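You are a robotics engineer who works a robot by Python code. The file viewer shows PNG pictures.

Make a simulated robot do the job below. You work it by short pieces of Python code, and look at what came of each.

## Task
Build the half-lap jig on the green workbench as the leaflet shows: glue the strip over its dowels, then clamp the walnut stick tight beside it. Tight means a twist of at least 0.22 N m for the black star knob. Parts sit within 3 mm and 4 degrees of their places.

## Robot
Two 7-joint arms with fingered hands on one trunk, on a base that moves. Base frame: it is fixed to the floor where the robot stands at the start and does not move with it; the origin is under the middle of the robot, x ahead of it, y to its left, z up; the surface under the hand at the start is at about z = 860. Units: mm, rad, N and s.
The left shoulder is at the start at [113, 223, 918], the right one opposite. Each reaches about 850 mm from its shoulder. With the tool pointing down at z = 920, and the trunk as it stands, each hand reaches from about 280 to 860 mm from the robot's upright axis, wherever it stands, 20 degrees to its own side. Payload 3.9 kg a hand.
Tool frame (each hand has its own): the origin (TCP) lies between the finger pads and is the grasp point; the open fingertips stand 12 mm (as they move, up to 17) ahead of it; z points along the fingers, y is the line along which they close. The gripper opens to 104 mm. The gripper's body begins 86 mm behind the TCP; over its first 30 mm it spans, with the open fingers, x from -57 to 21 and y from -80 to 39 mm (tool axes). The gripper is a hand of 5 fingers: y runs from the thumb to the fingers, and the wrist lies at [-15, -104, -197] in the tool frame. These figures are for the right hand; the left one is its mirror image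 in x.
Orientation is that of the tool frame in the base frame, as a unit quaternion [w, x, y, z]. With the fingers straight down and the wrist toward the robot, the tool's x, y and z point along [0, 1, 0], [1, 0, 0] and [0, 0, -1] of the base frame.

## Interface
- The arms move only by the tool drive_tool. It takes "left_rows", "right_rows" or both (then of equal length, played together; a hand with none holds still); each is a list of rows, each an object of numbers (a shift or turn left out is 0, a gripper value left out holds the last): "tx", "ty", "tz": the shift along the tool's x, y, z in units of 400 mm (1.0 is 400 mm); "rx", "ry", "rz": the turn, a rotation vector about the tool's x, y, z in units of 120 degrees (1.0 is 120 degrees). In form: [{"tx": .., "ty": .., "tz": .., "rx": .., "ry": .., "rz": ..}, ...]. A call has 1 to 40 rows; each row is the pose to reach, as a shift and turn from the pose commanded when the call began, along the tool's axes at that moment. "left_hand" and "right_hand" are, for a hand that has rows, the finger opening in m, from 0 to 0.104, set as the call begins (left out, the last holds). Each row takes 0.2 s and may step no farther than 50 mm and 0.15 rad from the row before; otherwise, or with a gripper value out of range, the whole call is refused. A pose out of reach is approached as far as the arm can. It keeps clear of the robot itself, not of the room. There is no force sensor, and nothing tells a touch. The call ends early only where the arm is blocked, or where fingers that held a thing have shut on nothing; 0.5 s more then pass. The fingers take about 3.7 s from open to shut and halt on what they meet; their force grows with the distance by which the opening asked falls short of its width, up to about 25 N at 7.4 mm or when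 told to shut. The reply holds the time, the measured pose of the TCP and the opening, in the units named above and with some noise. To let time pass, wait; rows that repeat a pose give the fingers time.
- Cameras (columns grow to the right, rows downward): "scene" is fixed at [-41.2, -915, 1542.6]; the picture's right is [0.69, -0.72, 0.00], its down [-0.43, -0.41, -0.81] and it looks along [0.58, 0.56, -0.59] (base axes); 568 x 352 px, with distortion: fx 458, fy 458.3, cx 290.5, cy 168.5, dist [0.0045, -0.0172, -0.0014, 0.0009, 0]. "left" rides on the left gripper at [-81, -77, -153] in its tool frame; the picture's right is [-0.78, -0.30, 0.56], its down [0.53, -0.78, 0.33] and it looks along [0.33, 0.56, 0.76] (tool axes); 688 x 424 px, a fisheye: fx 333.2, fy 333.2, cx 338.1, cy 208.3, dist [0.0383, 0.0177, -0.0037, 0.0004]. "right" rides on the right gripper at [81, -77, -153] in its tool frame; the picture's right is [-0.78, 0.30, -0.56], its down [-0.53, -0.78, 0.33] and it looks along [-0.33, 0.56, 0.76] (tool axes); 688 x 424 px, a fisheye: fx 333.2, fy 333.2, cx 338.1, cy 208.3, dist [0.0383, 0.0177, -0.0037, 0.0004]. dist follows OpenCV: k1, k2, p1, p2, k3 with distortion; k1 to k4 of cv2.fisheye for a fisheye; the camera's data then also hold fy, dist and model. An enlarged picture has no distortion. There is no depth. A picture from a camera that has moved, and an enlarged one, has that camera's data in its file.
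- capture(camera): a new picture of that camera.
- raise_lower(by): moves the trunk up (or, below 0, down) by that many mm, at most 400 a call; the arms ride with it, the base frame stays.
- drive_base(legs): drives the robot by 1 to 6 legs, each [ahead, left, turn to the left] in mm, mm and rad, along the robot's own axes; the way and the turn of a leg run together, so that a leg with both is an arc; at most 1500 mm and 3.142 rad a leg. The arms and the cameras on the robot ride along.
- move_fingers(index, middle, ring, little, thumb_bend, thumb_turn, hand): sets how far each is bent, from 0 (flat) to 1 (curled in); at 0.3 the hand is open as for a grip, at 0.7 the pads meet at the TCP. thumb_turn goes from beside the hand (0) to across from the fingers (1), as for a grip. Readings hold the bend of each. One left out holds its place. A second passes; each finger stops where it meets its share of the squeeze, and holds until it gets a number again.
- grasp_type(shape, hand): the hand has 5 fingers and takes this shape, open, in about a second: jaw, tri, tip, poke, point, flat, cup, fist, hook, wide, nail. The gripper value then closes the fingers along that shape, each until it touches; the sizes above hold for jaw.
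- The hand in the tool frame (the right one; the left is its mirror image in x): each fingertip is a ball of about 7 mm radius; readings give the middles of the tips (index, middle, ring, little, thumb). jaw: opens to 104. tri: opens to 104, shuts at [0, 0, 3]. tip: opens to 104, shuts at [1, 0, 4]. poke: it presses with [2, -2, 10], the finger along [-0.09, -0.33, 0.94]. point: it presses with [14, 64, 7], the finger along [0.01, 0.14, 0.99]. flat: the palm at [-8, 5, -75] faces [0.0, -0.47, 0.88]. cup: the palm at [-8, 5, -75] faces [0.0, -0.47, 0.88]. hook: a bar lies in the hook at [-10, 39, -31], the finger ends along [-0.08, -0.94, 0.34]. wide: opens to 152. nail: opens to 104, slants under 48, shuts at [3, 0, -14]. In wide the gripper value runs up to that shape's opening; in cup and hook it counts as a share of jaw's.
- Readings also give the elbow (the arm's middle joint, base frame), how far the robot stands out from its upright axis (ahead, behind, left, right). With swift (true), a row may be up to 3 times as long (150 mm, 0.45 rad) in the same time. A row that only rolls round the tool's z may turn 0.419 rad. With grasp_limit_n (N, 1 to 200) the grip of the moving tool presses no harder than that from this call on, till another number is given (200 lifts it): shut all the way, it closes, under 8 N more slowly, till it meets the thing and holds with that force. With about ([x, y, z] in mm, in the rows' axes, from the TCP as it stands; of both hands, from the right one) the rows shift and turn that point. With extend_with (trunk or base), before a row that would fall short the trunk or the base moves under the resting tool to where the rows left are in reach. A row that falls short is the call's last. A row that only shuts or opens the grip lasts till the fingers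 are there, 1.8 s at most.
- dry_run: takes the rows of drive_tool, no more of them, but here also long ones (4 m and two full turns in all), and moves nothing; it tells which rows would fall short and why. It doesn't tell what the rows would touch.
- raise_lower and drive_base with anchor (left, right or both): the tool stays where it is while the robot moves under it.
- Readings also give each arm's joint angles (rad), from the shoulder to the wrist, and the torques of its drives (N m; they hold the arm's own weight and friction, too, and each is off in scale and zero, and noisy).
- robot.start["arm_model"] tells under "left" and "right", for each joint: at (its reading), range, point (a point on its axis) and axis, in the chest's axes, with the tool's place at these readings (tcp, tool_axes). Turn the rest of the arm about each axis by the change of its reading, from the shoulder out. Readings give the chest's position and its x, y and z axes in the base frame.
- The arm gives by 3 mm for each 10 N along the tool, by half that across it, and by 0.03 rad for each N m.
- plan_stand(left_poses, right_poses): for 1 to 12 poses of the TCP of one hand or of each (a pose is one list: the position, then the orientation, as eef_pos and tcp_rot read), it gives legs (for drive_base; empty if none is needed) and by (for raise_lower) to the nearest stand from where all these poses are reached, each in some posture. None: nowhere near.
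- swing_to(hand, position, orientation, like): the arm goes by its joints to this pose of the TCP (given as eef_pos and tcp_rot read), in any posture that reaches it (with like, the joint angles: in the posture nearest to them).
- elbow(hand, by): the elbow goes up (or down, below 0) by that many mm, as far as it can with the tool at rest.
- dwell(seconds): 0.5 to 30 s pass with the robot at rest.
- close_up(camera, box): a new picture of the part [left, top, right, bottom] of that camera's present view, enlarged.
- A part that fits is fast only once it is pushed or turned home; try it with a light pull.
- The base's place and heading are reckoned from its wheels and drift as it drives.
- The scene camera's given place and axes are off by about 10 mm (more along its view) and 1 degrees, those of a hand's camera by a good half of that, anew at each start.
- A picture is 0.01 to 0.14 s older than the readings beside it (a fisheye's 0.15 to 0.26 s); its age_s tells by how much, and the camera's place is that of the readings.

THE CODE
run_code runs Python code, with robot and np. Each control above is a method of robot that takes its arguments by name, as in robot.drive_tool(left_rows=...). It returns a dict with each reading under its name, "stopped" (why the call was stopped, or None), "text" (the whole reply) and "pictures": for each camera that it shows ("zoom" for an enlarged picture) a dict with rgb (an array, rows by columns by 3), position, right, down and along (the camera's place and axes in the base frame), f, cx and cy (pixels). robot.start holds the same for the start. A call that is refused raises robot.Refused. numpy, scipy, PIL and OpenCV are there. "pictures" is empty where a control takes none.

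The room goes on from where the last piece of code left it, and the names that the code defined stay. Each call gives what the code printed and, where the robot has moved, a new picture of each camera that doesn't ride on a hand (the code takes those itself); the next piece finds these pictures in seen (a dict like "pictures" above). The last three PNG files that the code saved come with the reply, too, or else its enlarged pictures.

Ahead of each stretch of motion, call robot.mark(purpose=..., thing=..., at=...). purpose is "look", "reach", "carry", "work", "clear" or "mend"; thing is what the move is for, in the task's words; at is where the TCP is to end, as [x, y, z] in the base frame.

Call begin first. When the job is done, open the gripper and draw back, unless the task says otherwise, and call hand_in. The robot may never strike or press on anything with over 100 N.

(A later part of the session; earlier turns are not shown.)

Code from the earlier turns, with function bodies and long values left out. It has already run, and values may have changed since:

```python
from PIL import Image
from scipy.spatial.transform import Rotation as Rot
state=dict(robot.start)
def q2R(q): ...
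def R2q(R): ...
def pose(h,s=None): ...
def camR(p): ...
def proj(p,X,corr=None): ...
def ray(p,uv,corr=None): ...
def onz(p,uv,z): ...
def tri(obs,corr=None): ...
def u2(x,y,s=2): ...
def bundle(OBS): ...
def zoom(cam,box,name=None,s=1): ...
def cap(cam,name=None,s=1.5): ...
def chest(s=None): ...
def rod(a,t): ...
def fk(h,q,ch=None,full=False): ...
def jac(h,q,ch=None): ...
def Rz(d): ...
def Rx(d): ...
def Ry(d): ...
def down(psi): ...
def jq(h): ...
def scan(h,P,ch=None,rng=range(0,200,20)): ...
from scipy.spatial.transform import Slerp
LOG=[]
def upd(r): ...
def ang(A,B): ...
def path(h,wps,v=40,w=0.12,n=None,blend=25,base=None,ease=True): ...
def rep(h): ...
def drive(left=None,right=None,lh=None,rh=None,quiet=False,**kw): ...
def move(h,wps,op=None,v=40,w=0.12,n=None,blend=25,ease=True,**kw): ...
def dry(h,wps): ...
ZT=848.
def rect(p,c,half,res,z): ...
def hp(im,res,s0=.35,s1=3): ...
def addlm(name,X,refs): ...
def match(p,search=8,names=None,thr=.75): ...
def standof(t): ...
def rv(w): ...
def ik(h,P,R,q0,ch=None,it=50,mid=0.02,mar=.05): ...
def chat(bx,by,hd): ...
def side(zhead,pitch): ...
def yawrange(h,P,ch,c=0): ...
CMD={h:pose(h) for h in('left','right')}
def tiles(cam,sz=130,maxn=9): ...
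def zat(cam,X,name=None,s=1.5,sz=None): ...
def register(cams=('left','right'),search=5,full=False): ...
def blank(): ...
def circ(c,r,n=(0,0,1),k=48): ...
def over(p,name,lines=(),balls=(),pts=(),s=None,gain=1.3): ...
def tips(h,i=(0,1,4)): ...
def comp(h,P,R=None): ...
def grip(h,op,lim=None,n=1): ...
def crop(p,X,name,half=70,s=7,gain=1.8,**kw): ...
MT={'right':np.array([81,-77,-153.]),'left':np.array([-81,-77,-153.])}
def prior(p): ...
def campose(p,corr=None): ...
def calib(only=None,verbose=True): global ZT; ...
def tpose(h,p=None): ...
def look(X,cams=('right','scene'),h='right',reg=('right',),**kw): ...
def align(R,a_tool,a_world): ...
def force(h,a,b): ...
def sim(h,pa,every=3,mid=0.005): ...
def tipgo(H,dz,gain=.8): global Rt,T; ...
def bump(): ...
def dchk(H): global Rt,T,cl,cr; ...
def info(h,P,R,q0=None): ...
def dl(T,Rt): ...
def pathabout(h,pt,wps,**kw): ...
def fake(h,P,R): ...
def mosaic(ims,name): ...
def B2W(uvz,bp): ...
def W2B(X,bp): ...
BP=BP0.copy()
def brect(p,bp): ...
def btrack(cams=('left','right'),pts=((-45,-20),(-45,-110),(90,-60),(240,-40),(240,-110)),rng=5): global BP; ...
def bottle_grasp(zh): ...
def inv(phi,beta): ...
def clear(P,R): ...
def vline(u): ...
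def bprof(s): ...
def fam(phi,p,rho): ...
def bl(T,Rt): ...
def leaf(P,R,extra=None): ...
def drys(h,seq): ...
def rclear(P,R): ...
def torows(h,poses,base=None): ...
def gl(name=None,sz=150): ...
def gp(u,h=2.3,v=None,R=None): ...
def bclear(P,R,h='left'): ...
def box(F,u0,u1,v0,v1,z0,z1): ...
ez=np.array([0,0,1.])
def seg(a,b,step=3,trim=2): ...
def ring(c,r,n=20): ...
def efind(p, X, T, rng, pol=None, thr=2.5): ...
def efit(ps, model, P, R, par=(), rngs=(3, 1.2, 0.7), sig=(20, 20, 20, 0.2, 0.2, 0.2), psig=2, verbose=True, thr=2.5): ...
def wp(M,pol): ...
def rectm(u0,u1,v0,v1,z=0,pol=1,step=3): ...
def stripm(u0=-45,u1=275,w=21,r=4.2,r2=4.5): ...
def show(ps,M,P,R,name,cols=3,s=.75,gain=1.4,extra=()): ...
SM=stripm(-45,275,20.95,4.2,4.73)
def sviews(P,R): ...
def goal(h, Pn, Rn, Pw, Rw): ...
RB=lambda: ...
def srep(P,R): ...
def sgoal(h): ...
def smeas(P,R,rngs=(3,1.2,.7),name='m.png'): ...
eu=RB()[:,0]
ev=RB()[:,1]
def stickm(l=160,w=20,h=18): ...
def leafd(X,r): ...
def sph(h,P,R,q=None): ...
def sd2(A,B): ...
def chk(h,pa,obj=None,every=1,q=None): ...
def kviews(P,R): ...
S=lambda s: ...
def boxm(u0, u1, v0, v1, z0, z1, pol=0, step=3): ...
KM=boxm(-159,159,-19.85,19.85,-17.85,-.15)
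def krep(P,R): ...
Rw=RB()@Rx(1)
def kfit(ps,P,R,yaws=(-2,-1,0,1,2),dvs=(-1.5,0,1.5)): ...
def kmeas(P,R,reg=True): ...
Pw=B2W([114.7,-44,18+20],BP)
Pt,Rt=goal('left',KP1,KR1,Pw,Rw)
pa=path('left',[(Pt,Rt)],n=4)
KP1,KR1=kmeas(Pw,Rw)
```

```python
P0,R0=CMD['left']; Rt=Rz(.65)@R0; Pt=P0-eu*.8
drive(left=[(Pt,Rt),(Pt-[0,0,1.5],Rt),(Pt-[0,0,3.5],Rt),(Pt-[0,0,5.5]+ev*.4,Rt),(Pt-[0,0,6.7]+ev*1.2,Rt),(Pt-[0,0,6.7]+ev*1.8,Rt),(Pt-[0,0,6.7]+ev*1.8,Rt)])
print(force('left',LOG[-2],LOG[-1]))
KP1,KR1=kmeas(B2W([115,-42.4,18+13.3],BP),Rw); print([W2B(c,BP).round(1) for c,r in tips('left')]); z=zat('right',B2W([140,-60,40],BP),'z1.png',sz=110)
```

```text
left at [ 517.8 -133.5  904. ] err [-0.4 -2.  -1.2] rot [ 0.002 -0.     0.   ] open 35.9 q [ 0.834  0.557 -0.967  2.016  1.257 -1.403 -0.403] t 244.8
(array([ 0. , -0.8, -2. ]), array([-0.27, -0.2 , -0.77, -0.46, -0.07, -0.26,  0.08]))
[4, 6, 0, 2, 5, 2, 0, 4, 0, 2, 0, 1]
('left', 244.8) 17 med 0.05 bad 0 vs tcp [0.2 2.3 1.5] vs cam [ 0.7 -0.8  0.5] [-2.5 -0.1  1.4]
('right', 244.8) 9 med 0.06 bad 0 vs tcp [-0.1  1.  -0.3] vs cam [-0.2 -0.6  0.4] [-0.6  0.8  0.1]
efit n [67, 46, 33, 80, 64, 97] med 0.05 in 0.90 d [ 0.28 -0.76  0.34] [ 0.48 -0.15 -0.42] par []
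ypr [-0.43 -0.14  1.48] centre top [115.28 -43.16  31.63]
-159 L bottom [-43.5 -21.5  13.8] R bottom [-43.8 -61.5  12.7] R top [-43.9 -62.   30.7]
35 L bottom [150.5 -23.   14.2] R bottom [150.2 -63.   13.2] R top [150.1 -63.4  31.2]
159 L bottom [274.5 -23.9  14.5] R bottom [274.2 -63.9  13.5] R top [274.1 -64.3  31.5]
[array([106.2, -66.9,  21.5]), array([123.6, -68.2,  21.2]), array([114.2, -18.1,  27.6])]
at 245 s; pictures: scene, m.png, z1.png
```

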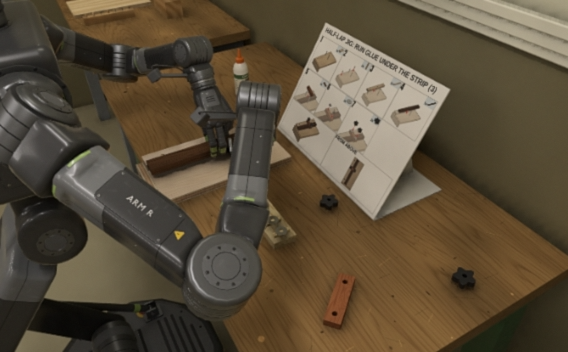

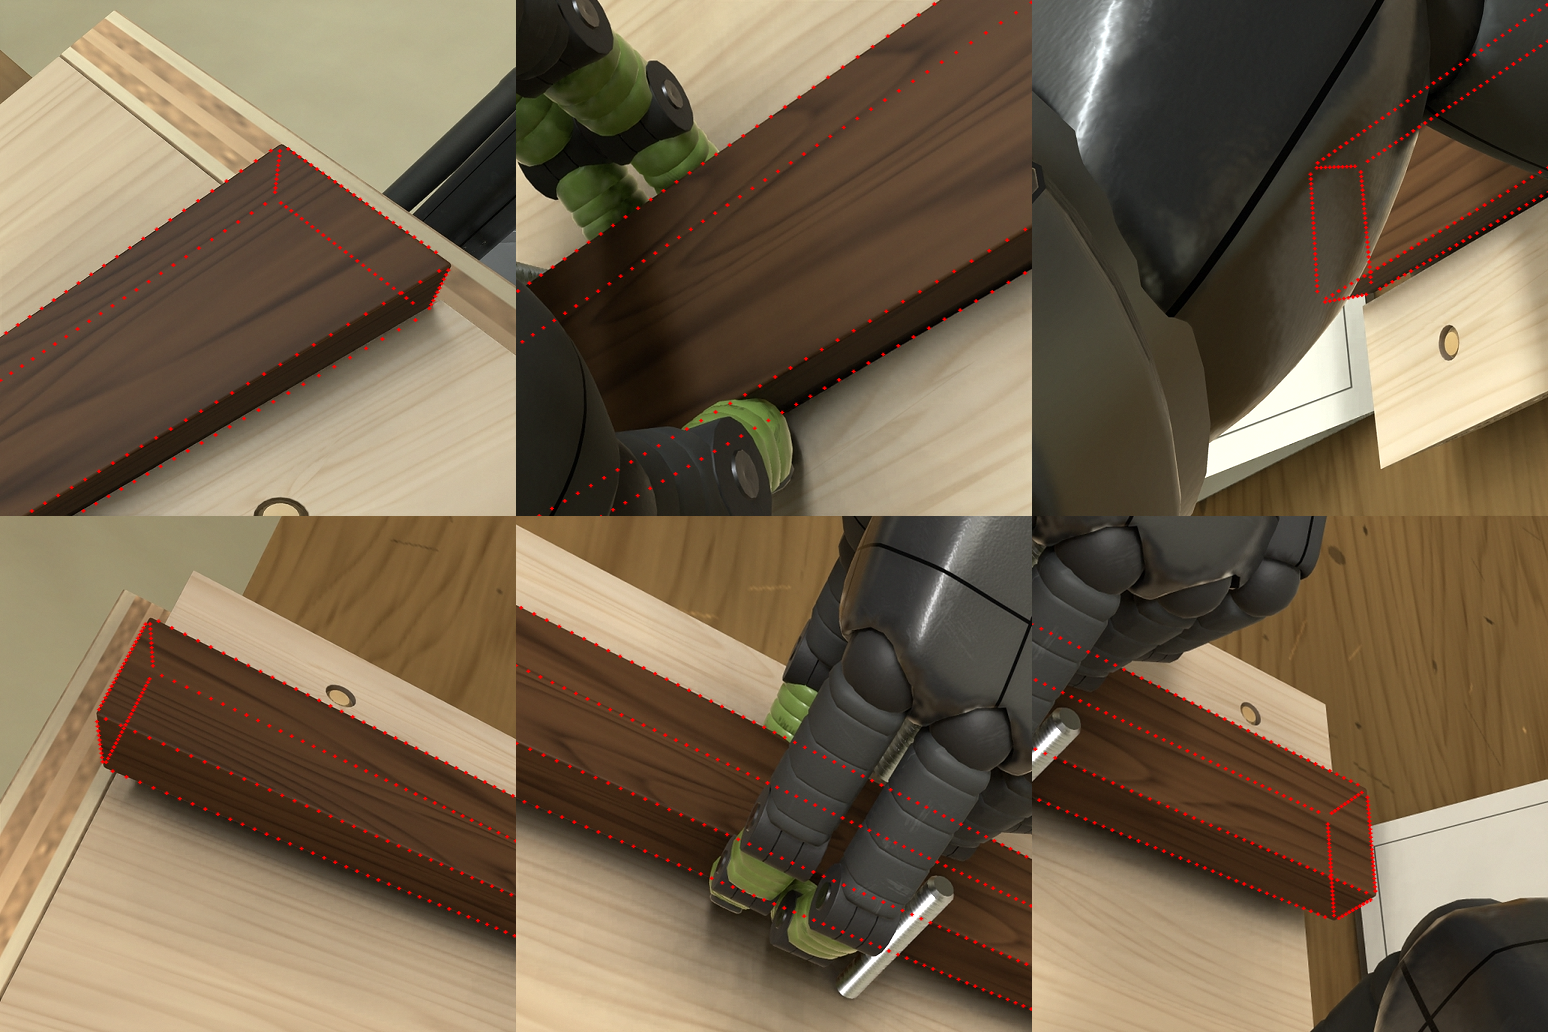

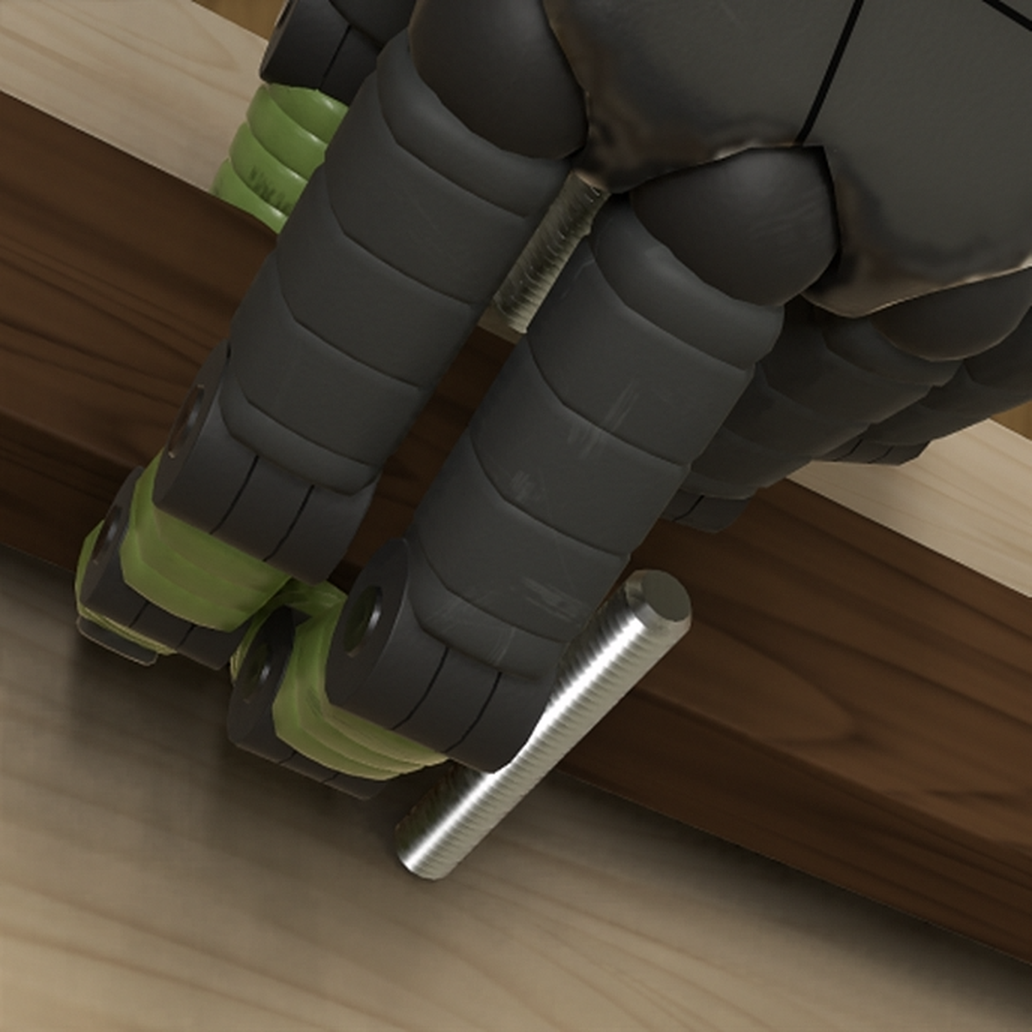

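```python
P0,R0=CMD['left']; Rt=rv(eu*np.radians(-.8))@Rz(.25)@R0; Pt=P0+ev*1.9-[0,0,1.5]
drive(left=[(P0+ev*1.2-[0,0,.5],Rt),(Pt,Rt),(Pt,Rt)])
KP1,KR1=kmeas(B2W([115,-41.5,18+12],BP),Rw); print([W2B(c,BP).round(1) for c,r in tips('left')])
```

```text
left at [ 518.9 -130.6  905.7] err [ 0.1 -1.   2. ] rot [ 0.005 -0.003 -0.002] open 36.1 q [ 0.826  0.569 -0.96   2.021  1.264 -1.393 -0.414] t 245.7
[7, 6, 0, 2, 5, 2, 0, 4, 0, 2, 0, 1]
('left', 245.7) 20 med 0.07 bad 0 vs tcp [-0.5  1.3  0.2] vs cam [-0.3  0.7  0.8] [ 1.4 -2.8 -0.4]
('right', 245.7) 9 med 0.06 bad 0 vs tcp [-0.2  1.  -0.2] vs cam [-0.3 -0.6  0.5] [-0.2  0.7  0.1]
efit n [69, 31, 34, 90, 61, 96] med 0.08 in 0.84 d [ 0.07 -0.39  1.82] [ 0.51 -0.19 -0.05] par []
ypr [-0.06 -0.19  1.51] centre top [115.07 -41.92  31.81]
-159 L bottom [-43.8 -21.3  13.8] R bottom [-43.9 -61.3  12.8] R top [-43.9 -61.8  30.8]
35 L bottom [150.1 -21.5  14.5] R bottom [150.1 -61.5  13.4] R top [150.1 -62.   31.4]
159 L bottom [274.1 -21.6  14.9] R bottom [274.1 -61.6  13.8] R top [274.1 -62.1  31.8]
[array([106.1, -65. ,  22.1]), array([123.5, -66.3,  21.8]), array([114.1, -16.1,  27.7])]
at 246 s; pictures: scene, m.png
```

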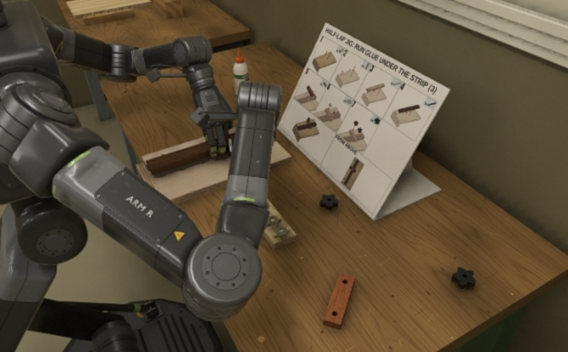

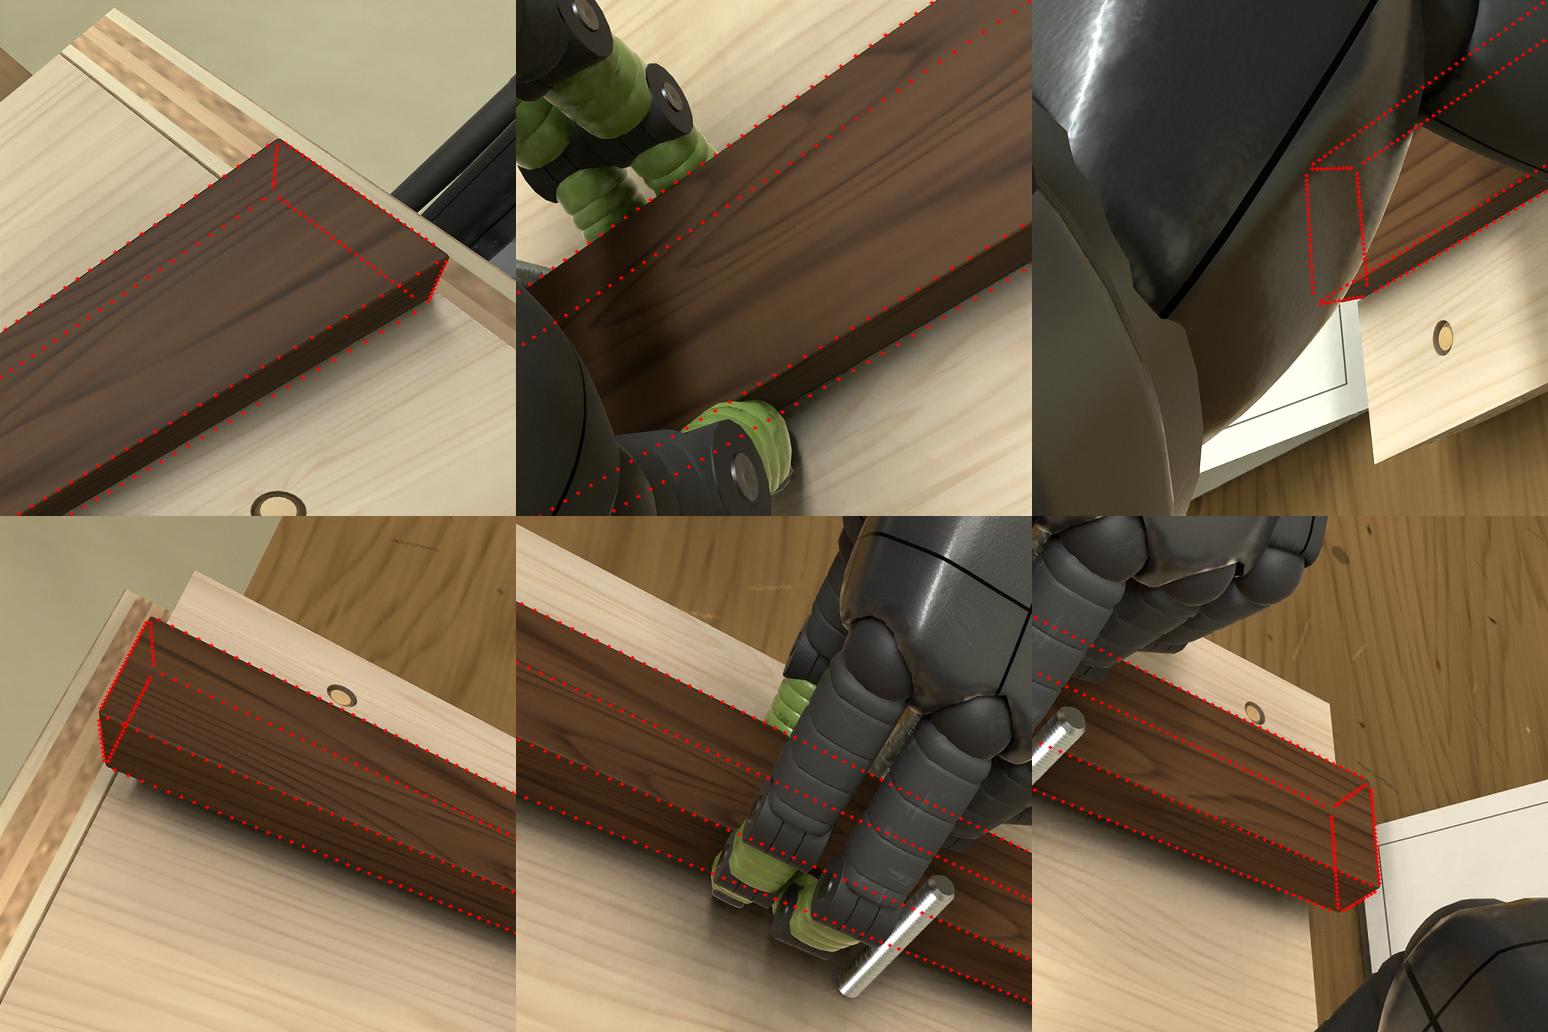

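```python
grip('left',46)
register(); ps=kviews(B2W([115,-41.5,18],BP),RB())
KT=np.r_[wp(seg([-159,-20,0],[159,-20,0]),0),wp(seg([159,-20,0],[159,20,0],1.5),0),wp(seg([-159,20,0],[-159,-20,0],1.5),0),wp(seg([-159,-20,-18],[159,-20,-18]),0)]
KP1,KR1,_=efit(ps,lambda:KM,B2W([115,-41.5,18],BP),RB(),rngs=(3,1.5,.7),thr=1.5); krep(KP1,KR1); show(ps,KM[:1],KP1,KR1,'m.png')
```

```text
left at [ 519.  -130.9  905.5] err [ 0.2 -1.3  1.8] rot [-0.001 -0.002 -0.002] open 43.5 q [ 0.826  0.569 -0.958  2.018  1.265 -1.389 -0.417] t 247.0
[[-8.3, 30.4, 3.3], [8.6, 29.9, 4.4], [24.9, -3.8, -66.1], [36.8, -4.9, -70.7], [-1.1, -25.7, 2.0]]
[7, 6, 0, 2, 5, 2, 0, 4, 0, 2, 0, 1]
('left', 247.0) 20 med 0.07 bad 2 vs tcp [-0.4  1.2  0.4] vs cam [-0.3  0.4  0. ] [ 1.7  0.2 -0.7]
('right', 247.0) 9 med 0.06 bad 0 vs tcp [-0.2  0.9 -0.3] vs cam [-1.5 -0.2  1.4] [ 0.2  0.6 -0. ]
efit n [58, 34, 15, 104, 80, 94] med 0.08 in 0.76 d [ 0.37 -0.76  0.54] [1.97 0.2  0.23] par []
ypr [0.23 0.2  1.97] centre top [115.37 -42.26  18.54]
-159 L bottom [-43.8 -22.3   1.8] R bottom [-43.6 -62.3   0.4] R top [-43.5 -62.9  18.4]
35 L bottom [150.2 -21.5   1.1] R bottom [150.4 -61.5  -0.3] R top [150.5 -62.1  17.7]
159 L bottom [274.2 -21.    0.7] R bottom [274.4 -61.   -0.7] R top [274.4 -61.6  17.3]
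at 247 s; pictures: scene, m.png
```

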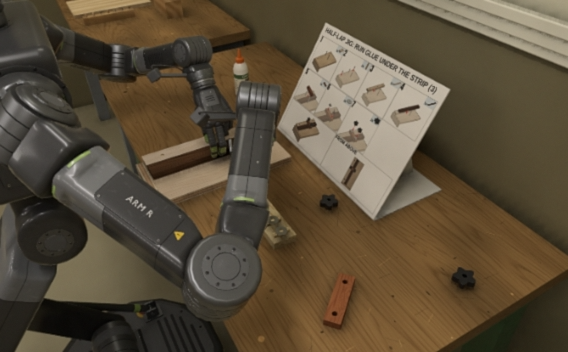

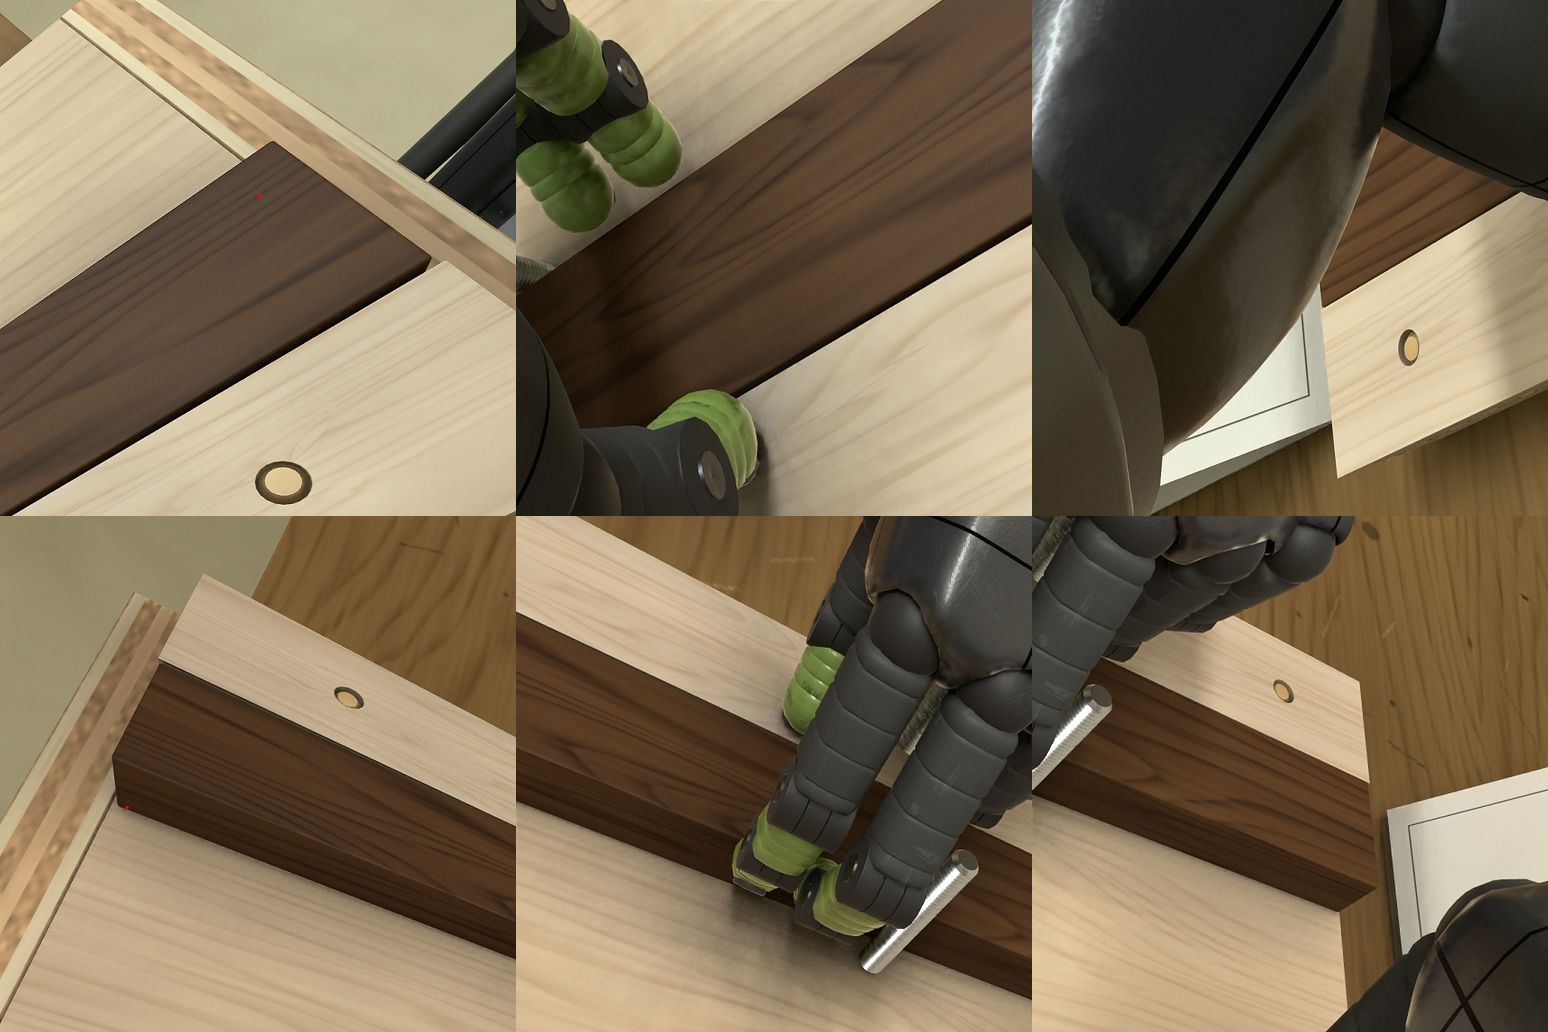

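```python
T,R=tpose('left'); F=T+R@[0,30.2,3.9]; D=rv(eu*np.radians(14))
def fgoal(v,z,u=65): return goal('left',F,np.eye(3),B2W([u,v,z],BP),D)
A=fgoal(-73,11.5); Bq=fgoal(-67.0,11.5); P0,R0=CMD['left']
print('thumb',W2B(A[0]+(T-P0)+A[1]@[-1,-26,2],BP),W2B(F,BP))
A=(A[0]+[0,0,1.8],A[1]); Bq=(Bq[0]+[0,0,1.8],Bq[1])
pa=path('left',[(P0+[0,0,6]-ev*1,R0),(P0+[0,0,6]-eu*22-ev*3,R0),A],v=10,w=.06,blend=4)+path('left',[Bq],n=3,base=A)+[Bq]
print(len(pa)); chk('left',pa,every=2)
robot.mark(purpose='work',thing='walnut stick',at=[float(v) for v in Bq[0]])
drive(left=pa)
register(); ps=kviews(B2W([115,-41.5,18],BP),RB()); print([W2B(c,BP).round(1) for c,r in tips('left')]); show(ps,KM[:1],KP1,KR1,'m.png')
```

```text
thumb [ 64.895 -19.472  30.331] [113.975 -69.243  22.265]
13
0 [ 519. -130.  906.] q [ 0.83  0.57 -0.97  2.02  1.27 -1.38 -0.41] e 0.0 elb 1015 | bot 229 arm 216 leaf 164 other 82 stud -3
2 [ 505. -128.  910.] q [ 0.83  0.59 -0.99  2.07  1.26 -1.38 -0.37] e 0.0 elb 1017 | bot 241 arm 224 leaf 178 other 78 stud -3
4 [ 490. -124.  908.] q [ 0.87  0.57 -1.04  2.11  1.22 -1.42 -0.28] e 0.0 elb 1021 | bot 263 arm 230 leaf 191 other 77 stud 11
6 [ 477. -122.  904.] q [ 0.93  0.52 -1.13  2.12  1.18 -1.51 -0.18] e 0.0 elb 1028 | bot 289 arm 228 leaf 202 other 73 stud 24
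8 [ 470. -120.  902.] q [ 0.97  0.49 -1.19  2.12  1.17 -1.55 -0.12] e 0.0 elb 1036 | bot 304 arm 224 leaf 207 other 71 stud 31
10 [ 472. -116.  902.] q [ 0.99  0.51 -1.21  2.13  1.18 -1.52 -0.12] e 0.0 elb 1042 | bot 301 arm 225 leaf 207 other 74 stud 31
12 [ 472. -114.  902.] q [ 1.01  0.52 -1.24  2.13  1.19 -1.5  -0.11] e 0.0 elb 1048 | bot 300 arm 225 leaf 207 other 76 stud 30
left at [ 472.7 -115.5  902.4] err [ 0.4 -1.2  0.5] rot [ 0.001 -0.002  0.001] open 47.3 q [ 0.897  0.476 -1.105  2.136  1.134 -1.616 -0.157] t 250.1
[9, 5, 5, 2, 3, 0, 4, 0, 2, 0, 1]
('left', 250.1) 21 med 0.05 bad 0 vs tcp [-0.4  1.1 -0.2] vs cam [-0.7 -1.4  1. ] [ 0.4 -0.1 -1.4]
('right', 250.1) 10 med 0.06 bad 0 vs tcp [-0.8  0.6  0.8] vs cam [-1.6 -0.2  1.4] [ 0.2  0.5 -0.1]
[array([ 56.4, -66.9,  11. ]), array([ 74.1, -67.2,  10.6]), array([66. , -8.9, 32.4])]
at 250 s; pictures: scene, m.png
```

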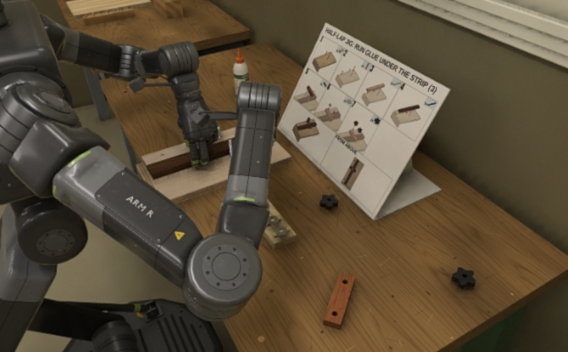

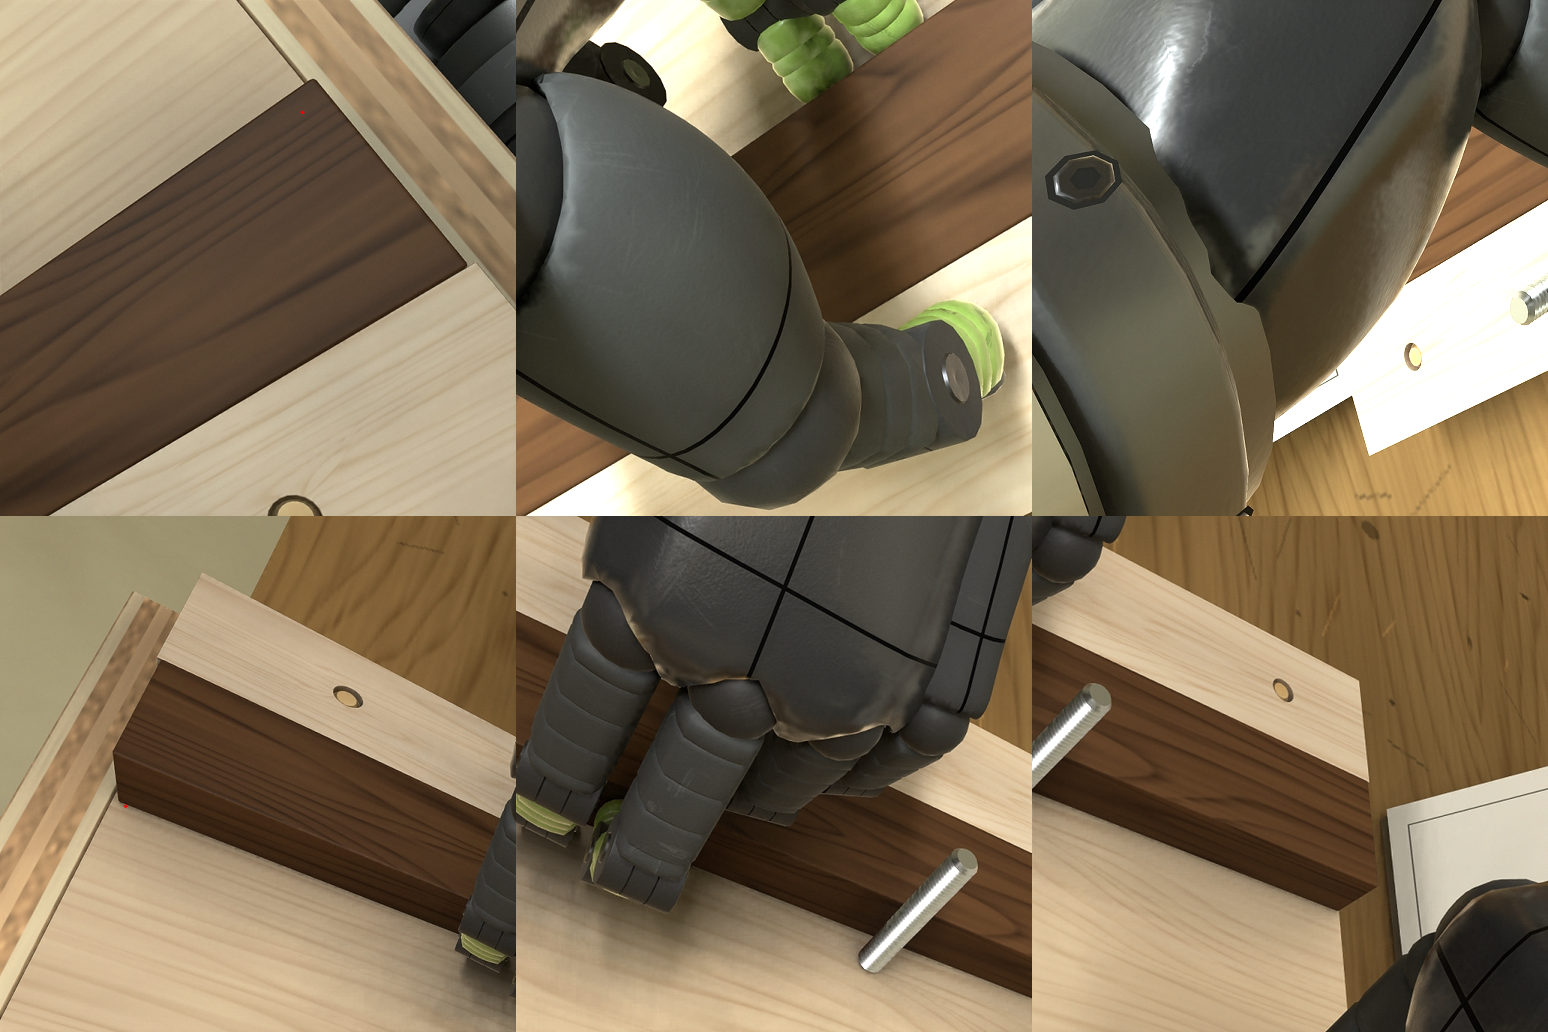

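```python
zb=zat('scene',[392,-620,870],sz=110); zk1=zat('scene',[575,-455,875],sz=60); zk2=zat('scene',[572,-760,875],sz=60)
print(zb['rgb'].shape,zk1['rgb'].shape)
A=over(zb,None,s=2.6); Bm=np.hstack([over(zk1,None,s=1.3,gain=2),over(zk2,None,s=1.3,gain=2)]); w=max(A.shape[1],Bm.shape[1])
Image.fromarray(np.vstack([np.pad(i,((0,0),(0,w-i.shape[1]),(0,0))) for i in(A,Bm)])).save('m.png')
```

```text
(351, 568, 3) (351, 568, 3)
at 250 s; pictures: m.png
```

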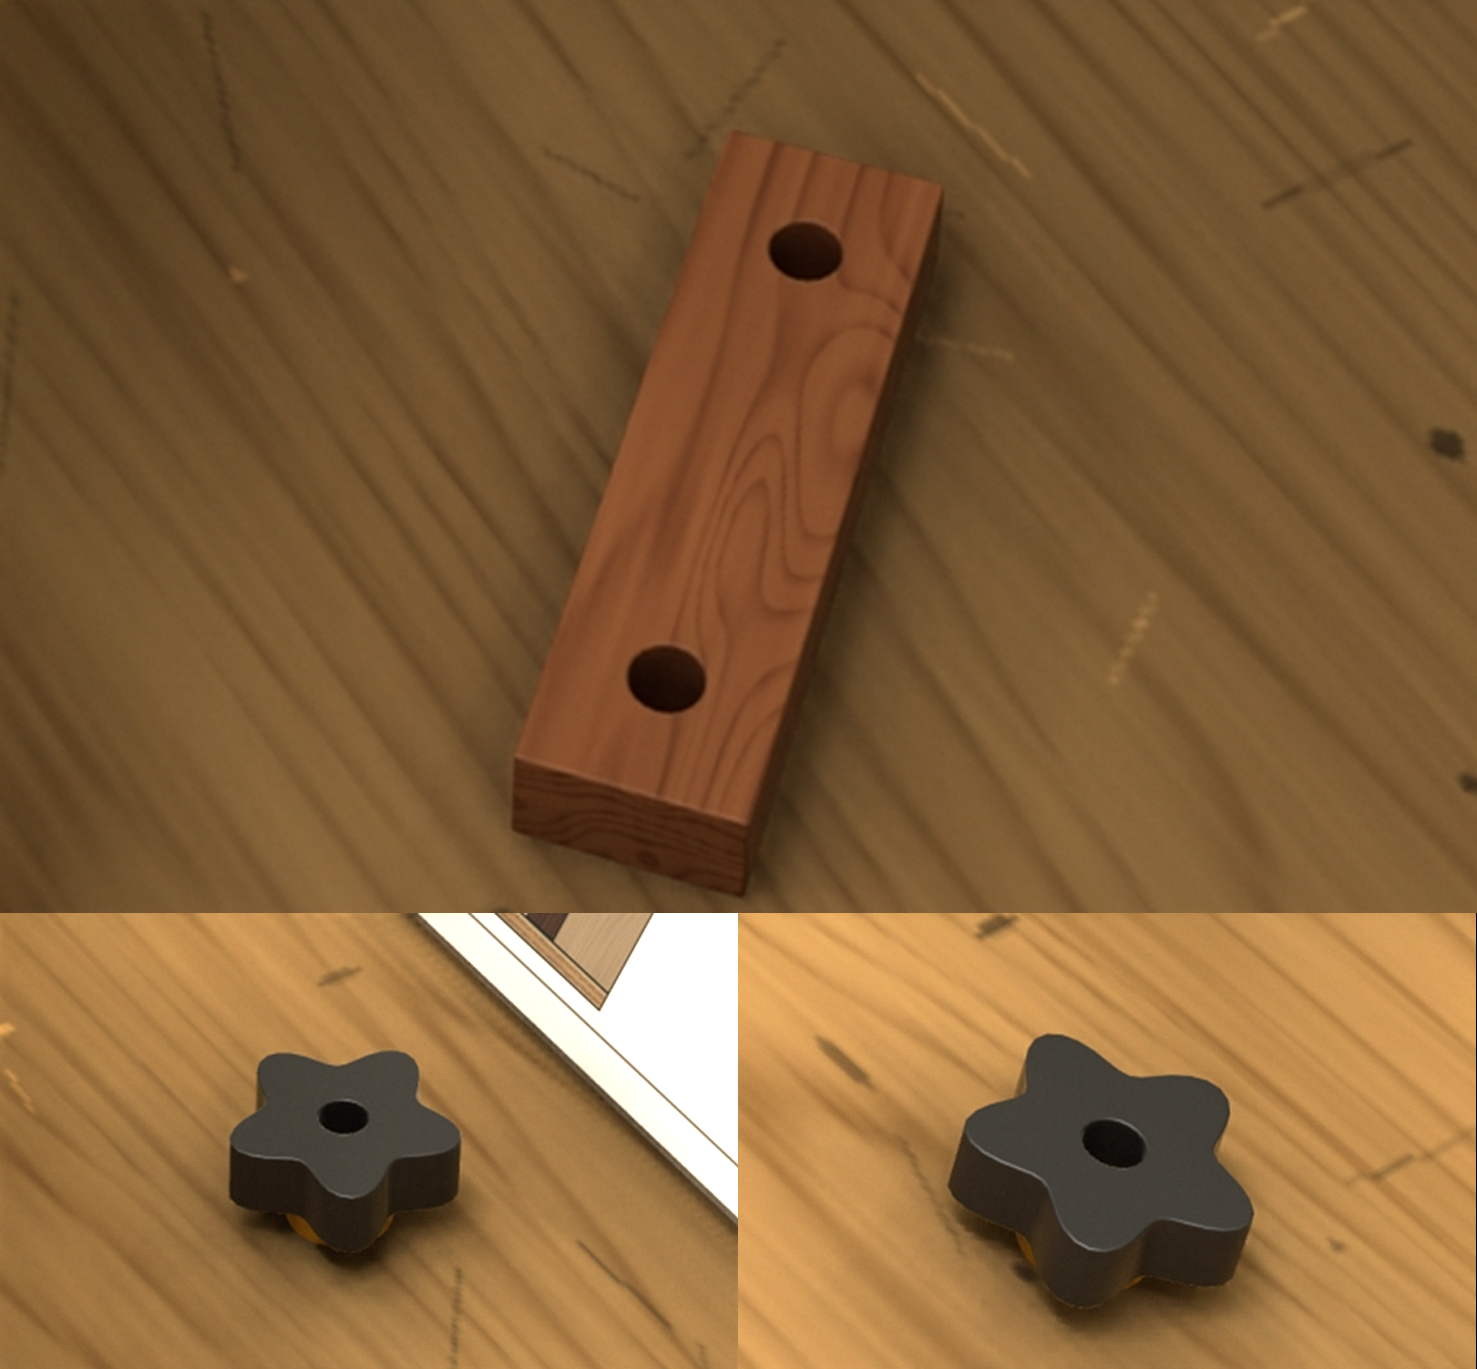

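```python
b0=onz(zb,u2(513,830,2.6),ZT); b1=onz(zb,u2(743,897,2.6),ZT)
for h in(14,16,18,20):
    c=[onz(zb,u2(*uv,2.6),ZT+h) for uv in((513,758),(747,826),(943,185),(733,130),(666,679),(805,250))]
    print(h,(c[0]-b0).round(1),(c[1]-b1).round(1),'w %.1f l %.1f holes %.1f'%(np.linalg.norm(c[1]-c[0]),np.linalg.norm(c[2]-c[1]),np.linalg.norm(c[5]-c[4])),((c[4]+c[5])/2).round(1),np.mean(c[:4],0).round(1),np.degrees(np.arctan2(*(c[5]-c[4])[[1,0]])))
PL=B2W([195,125,50],BP); RL=rv(eu*np.radians(-22))@down(np.degrees(BP[2])-90); print(W2B(PL+RL@MT['left'],BP))
P0,R0=CMD['left']; paL=path('left',[(P0-ev*5+[0,0,3],R0),(P0-ev*5+[0,0,45],R0),(B2W([85,80,75],BP),Slerp([0,1],Rot.from_matrix([R0,RL]))(.6).as_matrix()),(PL,RL)],v=30,blend=6)
chk('left',paL,every=2); print(drys('left',paL))
```

```text
14 [ 0.4  0.7 14. ] [ 0.4  0.5 14. ] w 29.7 l 104.0 holes 70.4 [ 389.2 -621.2  874. ] [ 389.1 -621.4  874. ] 22.760382626325153
16 [-0.7 -0.1 16. ] [-0.8 -0.3 16. ] w 29.6 l 103.6 holes 70.2 [ 388. -622.  876.] [ 387.8 -622.2  876. ] 22.760382626325253
18 [-1.8 -1.  18. ] [-1.9 -1.  18. ] w 29.5 l 103.3 holes 70.0 [ 386.7 -622.9  878. ] [ 386.5 -623.1  878. ] 22.760382626325157
20 [-2.9 -1.8 20. ] [-3.  -1.8 20. ] w 29.4 l 103.0 holes 69.8 [ 385.4 -623.7  880. ] [ 385.3 -623.9  880. ] 22.76038262632524
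[113.738 253.677 162.861]
0 [ 471. -118.  905.] q [ 0.92  0.47 -1.12  2.13  1.15 -1.61 -0.14] e 0.0 elb 1022 | bot 303 arm 226 leaf 208 other 73 stud 31
2 [ 472. -117.  945.] q [ 1.02  0.47 -1.1   2.16  1.26 -1.65 -0.08] e 0.0 elb 1048 | bot 318 arm 219 leaf 220 other 67 stud 37
4 [496. -68. 950.] q [ 0.91  0.76 -0.95  2.23  1.4  -1.43 -0.3 ] e 0.0 elb 1055 | bot 255 arm 248 leaf 216 other 122 stud 41
6 [522. -18. 952.] q [ 0.75  1.03 -0.79  2.2   1.66 -1.22 -0.64] e 0.0 elb 1076 | bot 208 arm 222 leaf 215 other 185 stud 52
8 [571.  -4. 944.] q [ 0.68  1.05 -0.72  1.98  1.86 -1.18 -0.94] e 0.0 elb 1073 | bot 151 arm 166 leaf 185 other 220 stud 66
10 [624.   1. 932.] q [ 0.67  0.97 -0.68  1.71  2.   -1.24 -1.18] e 0.0 elb 1055 | bot 98 arm 112 leaf 153 other 245 stud 78
12 [645.   2. 928.] q [ 0.68  0.92 -0.66  1.59  2.03 -1.29 -1.26] e 0.0 elb 1047 | bot 75 arm 94 leaf 144 other 257 stud 91
every row is in reach
at 250 s; pictures: scene
```

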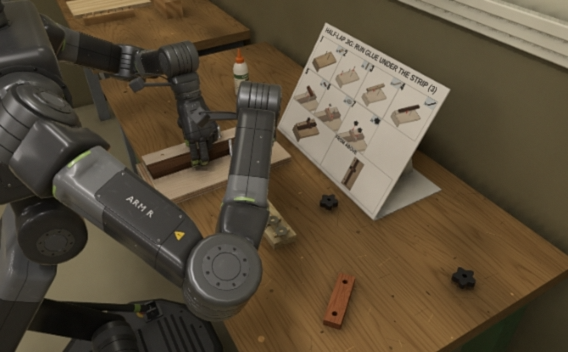

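```python
BC=np.array([388.6,-621.6,ZT+15]); ba=22.76; Rbar=down(ba-90)
paR=path('right',[([430,-500,965],down(-20)),(BC+[0,0,50],Rbar)],v=35,blend=40); q=chk('right',paR+[(BC,Rbar)],every=4); print(drys('right',paR+[(BC,Rbar)]),len(paR),len(paL))
info('right',BC,Rbar,q); info('right',B2W([150,-35,32],BP),down(-17.7),q)
```

```text
0 [ 484. -315.  960.] q [ 0.78  0.92 -0.74  2.14  1.39 -1.28 -0.23] e 0.0 elb 1061 | bot 431 arm 576 leaf 162 other 76 stud 114
4 [ 471. -362.  961.] q [ 0.69  1.1  -0.68  2.23  1.28 -1.18  0.04] e 0.0 elb 1088 | bot 476 arm 619 leaf 161 other 131 stud 163
8 [ 450. -433.  963.] q [ 0.54  1.34 -0.6   2.31  1.09 -1.08  0.5 ] e 0.0 elb 1138 | bot 554 arm 666 leaf 166 other 211 stud 247
12 [ 429. -503.  962.] q [ 0.45  1.52 -0.58  2.32  0.91 -1.09  0.98] e 0.0 elb 1184 | bot 613 arm 694 leaf 170 other 231 stud 313
16 [ 405. -573.  941.] q [ 0.4   1.56 -0.61  2.24  0.77 -1.22  1.4 ] e 0.0 elb 1195 | bot 634 arm 708 leaf 185 other 268 stud 333
20 [ 389. -620.  926.] q [ 0.39  1.53 -0.63  2.14  0.74 -1.34  1.6 ] e 0.0 elb 1185 | bot 664 arm 718 leaf 219 other 313 stud 365
22 [ 389. -622.  875.] q [ 0.33  1.45 -0.69  2.08  0.61 -1.29  1.65] e 0.0 elb 1159 | bot 657 arm 709 leaf 210 other 306 stud 349
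every row is in reach 22 13
[ 0.33  1.45 -0.69  2.08  0.61 -1.29  1.65] 0.0 elbow [  51. -595. 1159.] u 227.0 wrist [ 334. -531. 1072.] u 478.0 cam [ 434. -519. 1028.] u 569.0
[ 0.87  0.14 -1.23  1.99  0.26 -1.91  1.31] 0.0 elbow [ 352. -382.  993.] u 450.0 wrist [ 450. -119. 1107.] u 465.0 cam [ 505.  -36. 1063.] u 493.0
at 250 s; pictures: scene
```

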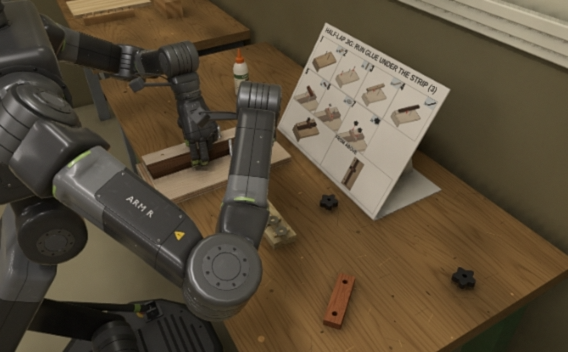

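```python
robot.mark(purpose='clear',thing='walnut stick',at=[float(v) for v in PL])
drive(left=paL)
robot.mark(purpose='reach',thing='clamp bar',at=[float(v) for v in BC-[0,0,1]])
r=robot.grasp_type(shape='tri',hand='right'); upd(r)
drive(right=paR+[paR[-1]],rh=46)
V=register(); pl=cap('left','a_left.png'); pr=cap('right','a_right.png'); print(state['right_fingertips'])
```

```text
left at [643.8   5.9 928.7] err [-1.4  3.5  0.9] rot [ 0.003  0.    -0.003] open 47.0 q [ 0.614  0.867 -0.529  1.599  1.958 -1.363 -1.225] t 253.1
right at [ 388.6 -618.6  924. ] err [ 0.  3. -1.] rot [0.004 0.003 0.003] open 45.1 q [ 0.333  1.525 -0.569  2.143  0.738 -1.356  1.6  ] t 259.8
[8, 22, 0, 0, 2, 1, 1, 2, 3, 2, 1, 0, 0, 2, 0]
('left', 259.8) 33 med 0.04 bad 0 vs tcp [-0.4  1.1  0.2] vs cam [0.8 0.2 0.4] [ 0.2  0.  -0.5]
('right', 259.8) 11 med 0.04 bad 0 vs tcp [-1.   0.8 -0.1] vs cam [-0.7  0.2  0.6] [-0.6 -0.2  1.2]
[[9.2, 30.2, 4.2], [-8.5, 31.0, 3.8], [-25.0, -6.8, -55.0], [-36.8, -8.5, -61.5], [-0.6, -30.9, 3.5]]
at 260 s; pictures: scene, a_left.png, a_right.png
```

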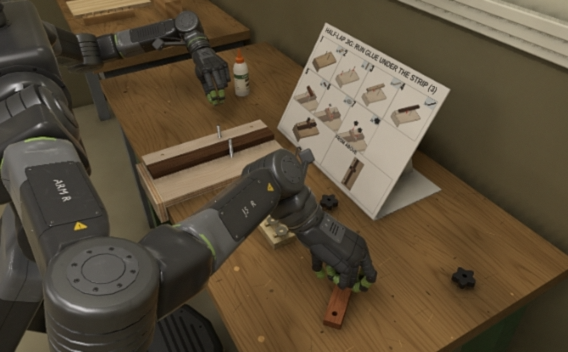

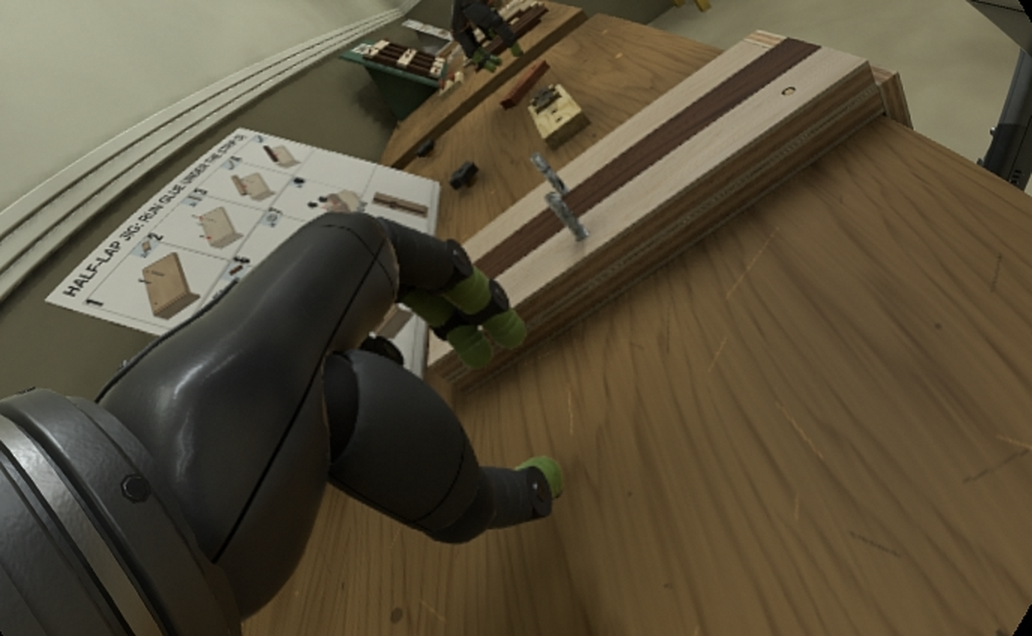

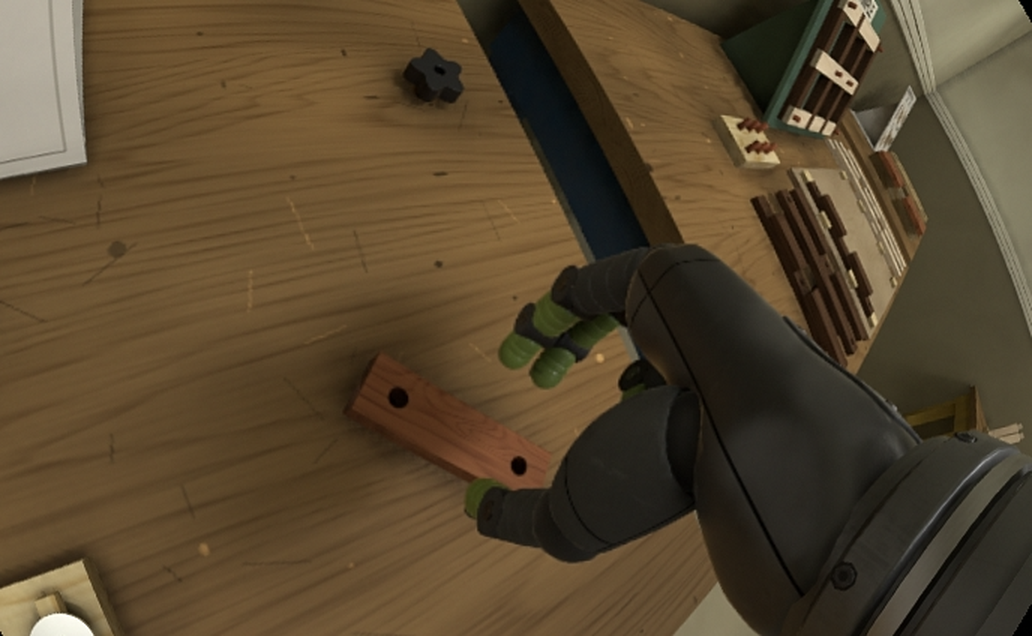

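```python
zr=zat('right',BC,sz=170); zl=zat('left',BC,sz=110)
R1_=np.r_[wp(ring([0,0,0],1),-1),wp(ring([0,0,0],1),-1)]; B0=rectm(-52,52,-15,15,pol=0,step=2)
def barm(l=52,w=15,r=5,d=35):
    H=R1_*[r,r,1,1,1,1,1]; H[:20,0]+=d; H[20:,0]-=d; return np.r_[B0*[l/52,w/15,1,1,1,1,1],H]
CP,CR,cpar=efit([zr,zb,zl],barm,BC,Rz(ba),(52,15,5,35),sig=(10,10,3,.001,.001,.1),thr=1.2,rngs=(2,1,.7)); print(CP,Rot.from_matrix(CR).as_euler('ZYX',True))
# strip on the board gives the board pose
ps=[zat('left',B2W([u,0,18],BP),sz=130) for u in(-10,90,170)]+[zat('scene',B2W([u,-20,18],BP),sz=70) for u in(0,150,240)]
SP1,SR1,_=efit(ps,lambda:SM,B2W([0,-.3,18.2],BP),RB(),sig=(5,5,.3,.0005,.0005,.02),rngs=(2,1,.7)); print(W2B(SP1,BP),W2B(SP1+SR1@[240,0,0],BP))
sv=[zat('left',B2W([150,-35,45],BP),sz=110),zat('scene',B2W([150,-35,45],BP),sz=50)]
def studm(): return np.r_[wp(ring([0,35,0],2.85),0),wp(ring([0,-35,0],2.85),0)]
UP,UR,_=efit(sv,studm,B2W([150,-35,52.2],BP),RB(),sig=(3,3,.1,.0005,.0005,.01),rngs=(1.2,.8,.5),thr=1.2); print(W2B(UP,BP),Rot.from_matrix(RB().T@UR).as_euler('ZYX',True))
show([zr,zb,zl],barm(*cpar),CP,CR,'m.png',gain=1.6)
ims=[crop(p,UP+UR@[0,v,0],None,half=48,s=4,gain=1.5,lines=[circ(UP+UR@[0,v,0],2.85,ez)])['im'] for p in sv for v in(35,-35)]; Image.fromarray(np.hstack(ims)).save('m2.png')
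zk2r=zat('right',[572,-760,875],'z1.png',s=1,sz=110)
```

```text
efit n [157, 170, 170] med 0.09 in 0.89 d [-0.69 -0.08  0.58] [-0.16  0.02  0.01] par [51.84 14.86  4.87 35.  ]
[ 387.99  -621.94   875.625] [22.77   0.022 -0.164]
efit n [105, 107, 94, 126, 159, 120] med 0.00 in 0.98 d [ 0.25 -0.37 -0.1 ] [-0.01  0.    0.06] par []
[ 0.25  -0.675 18.098] [240.25   -0.406  18.079]
efit n [36, 37] med 0.05 in 1.00 d [ 0.07 -0.37 -0.01] [-0.   -0.    0.07] par []
[150.069 -35.369  52.186] [ 0.068 -0.001 -0.001]
at 260 s; pictures: m.png, m2.png, z1.png
```

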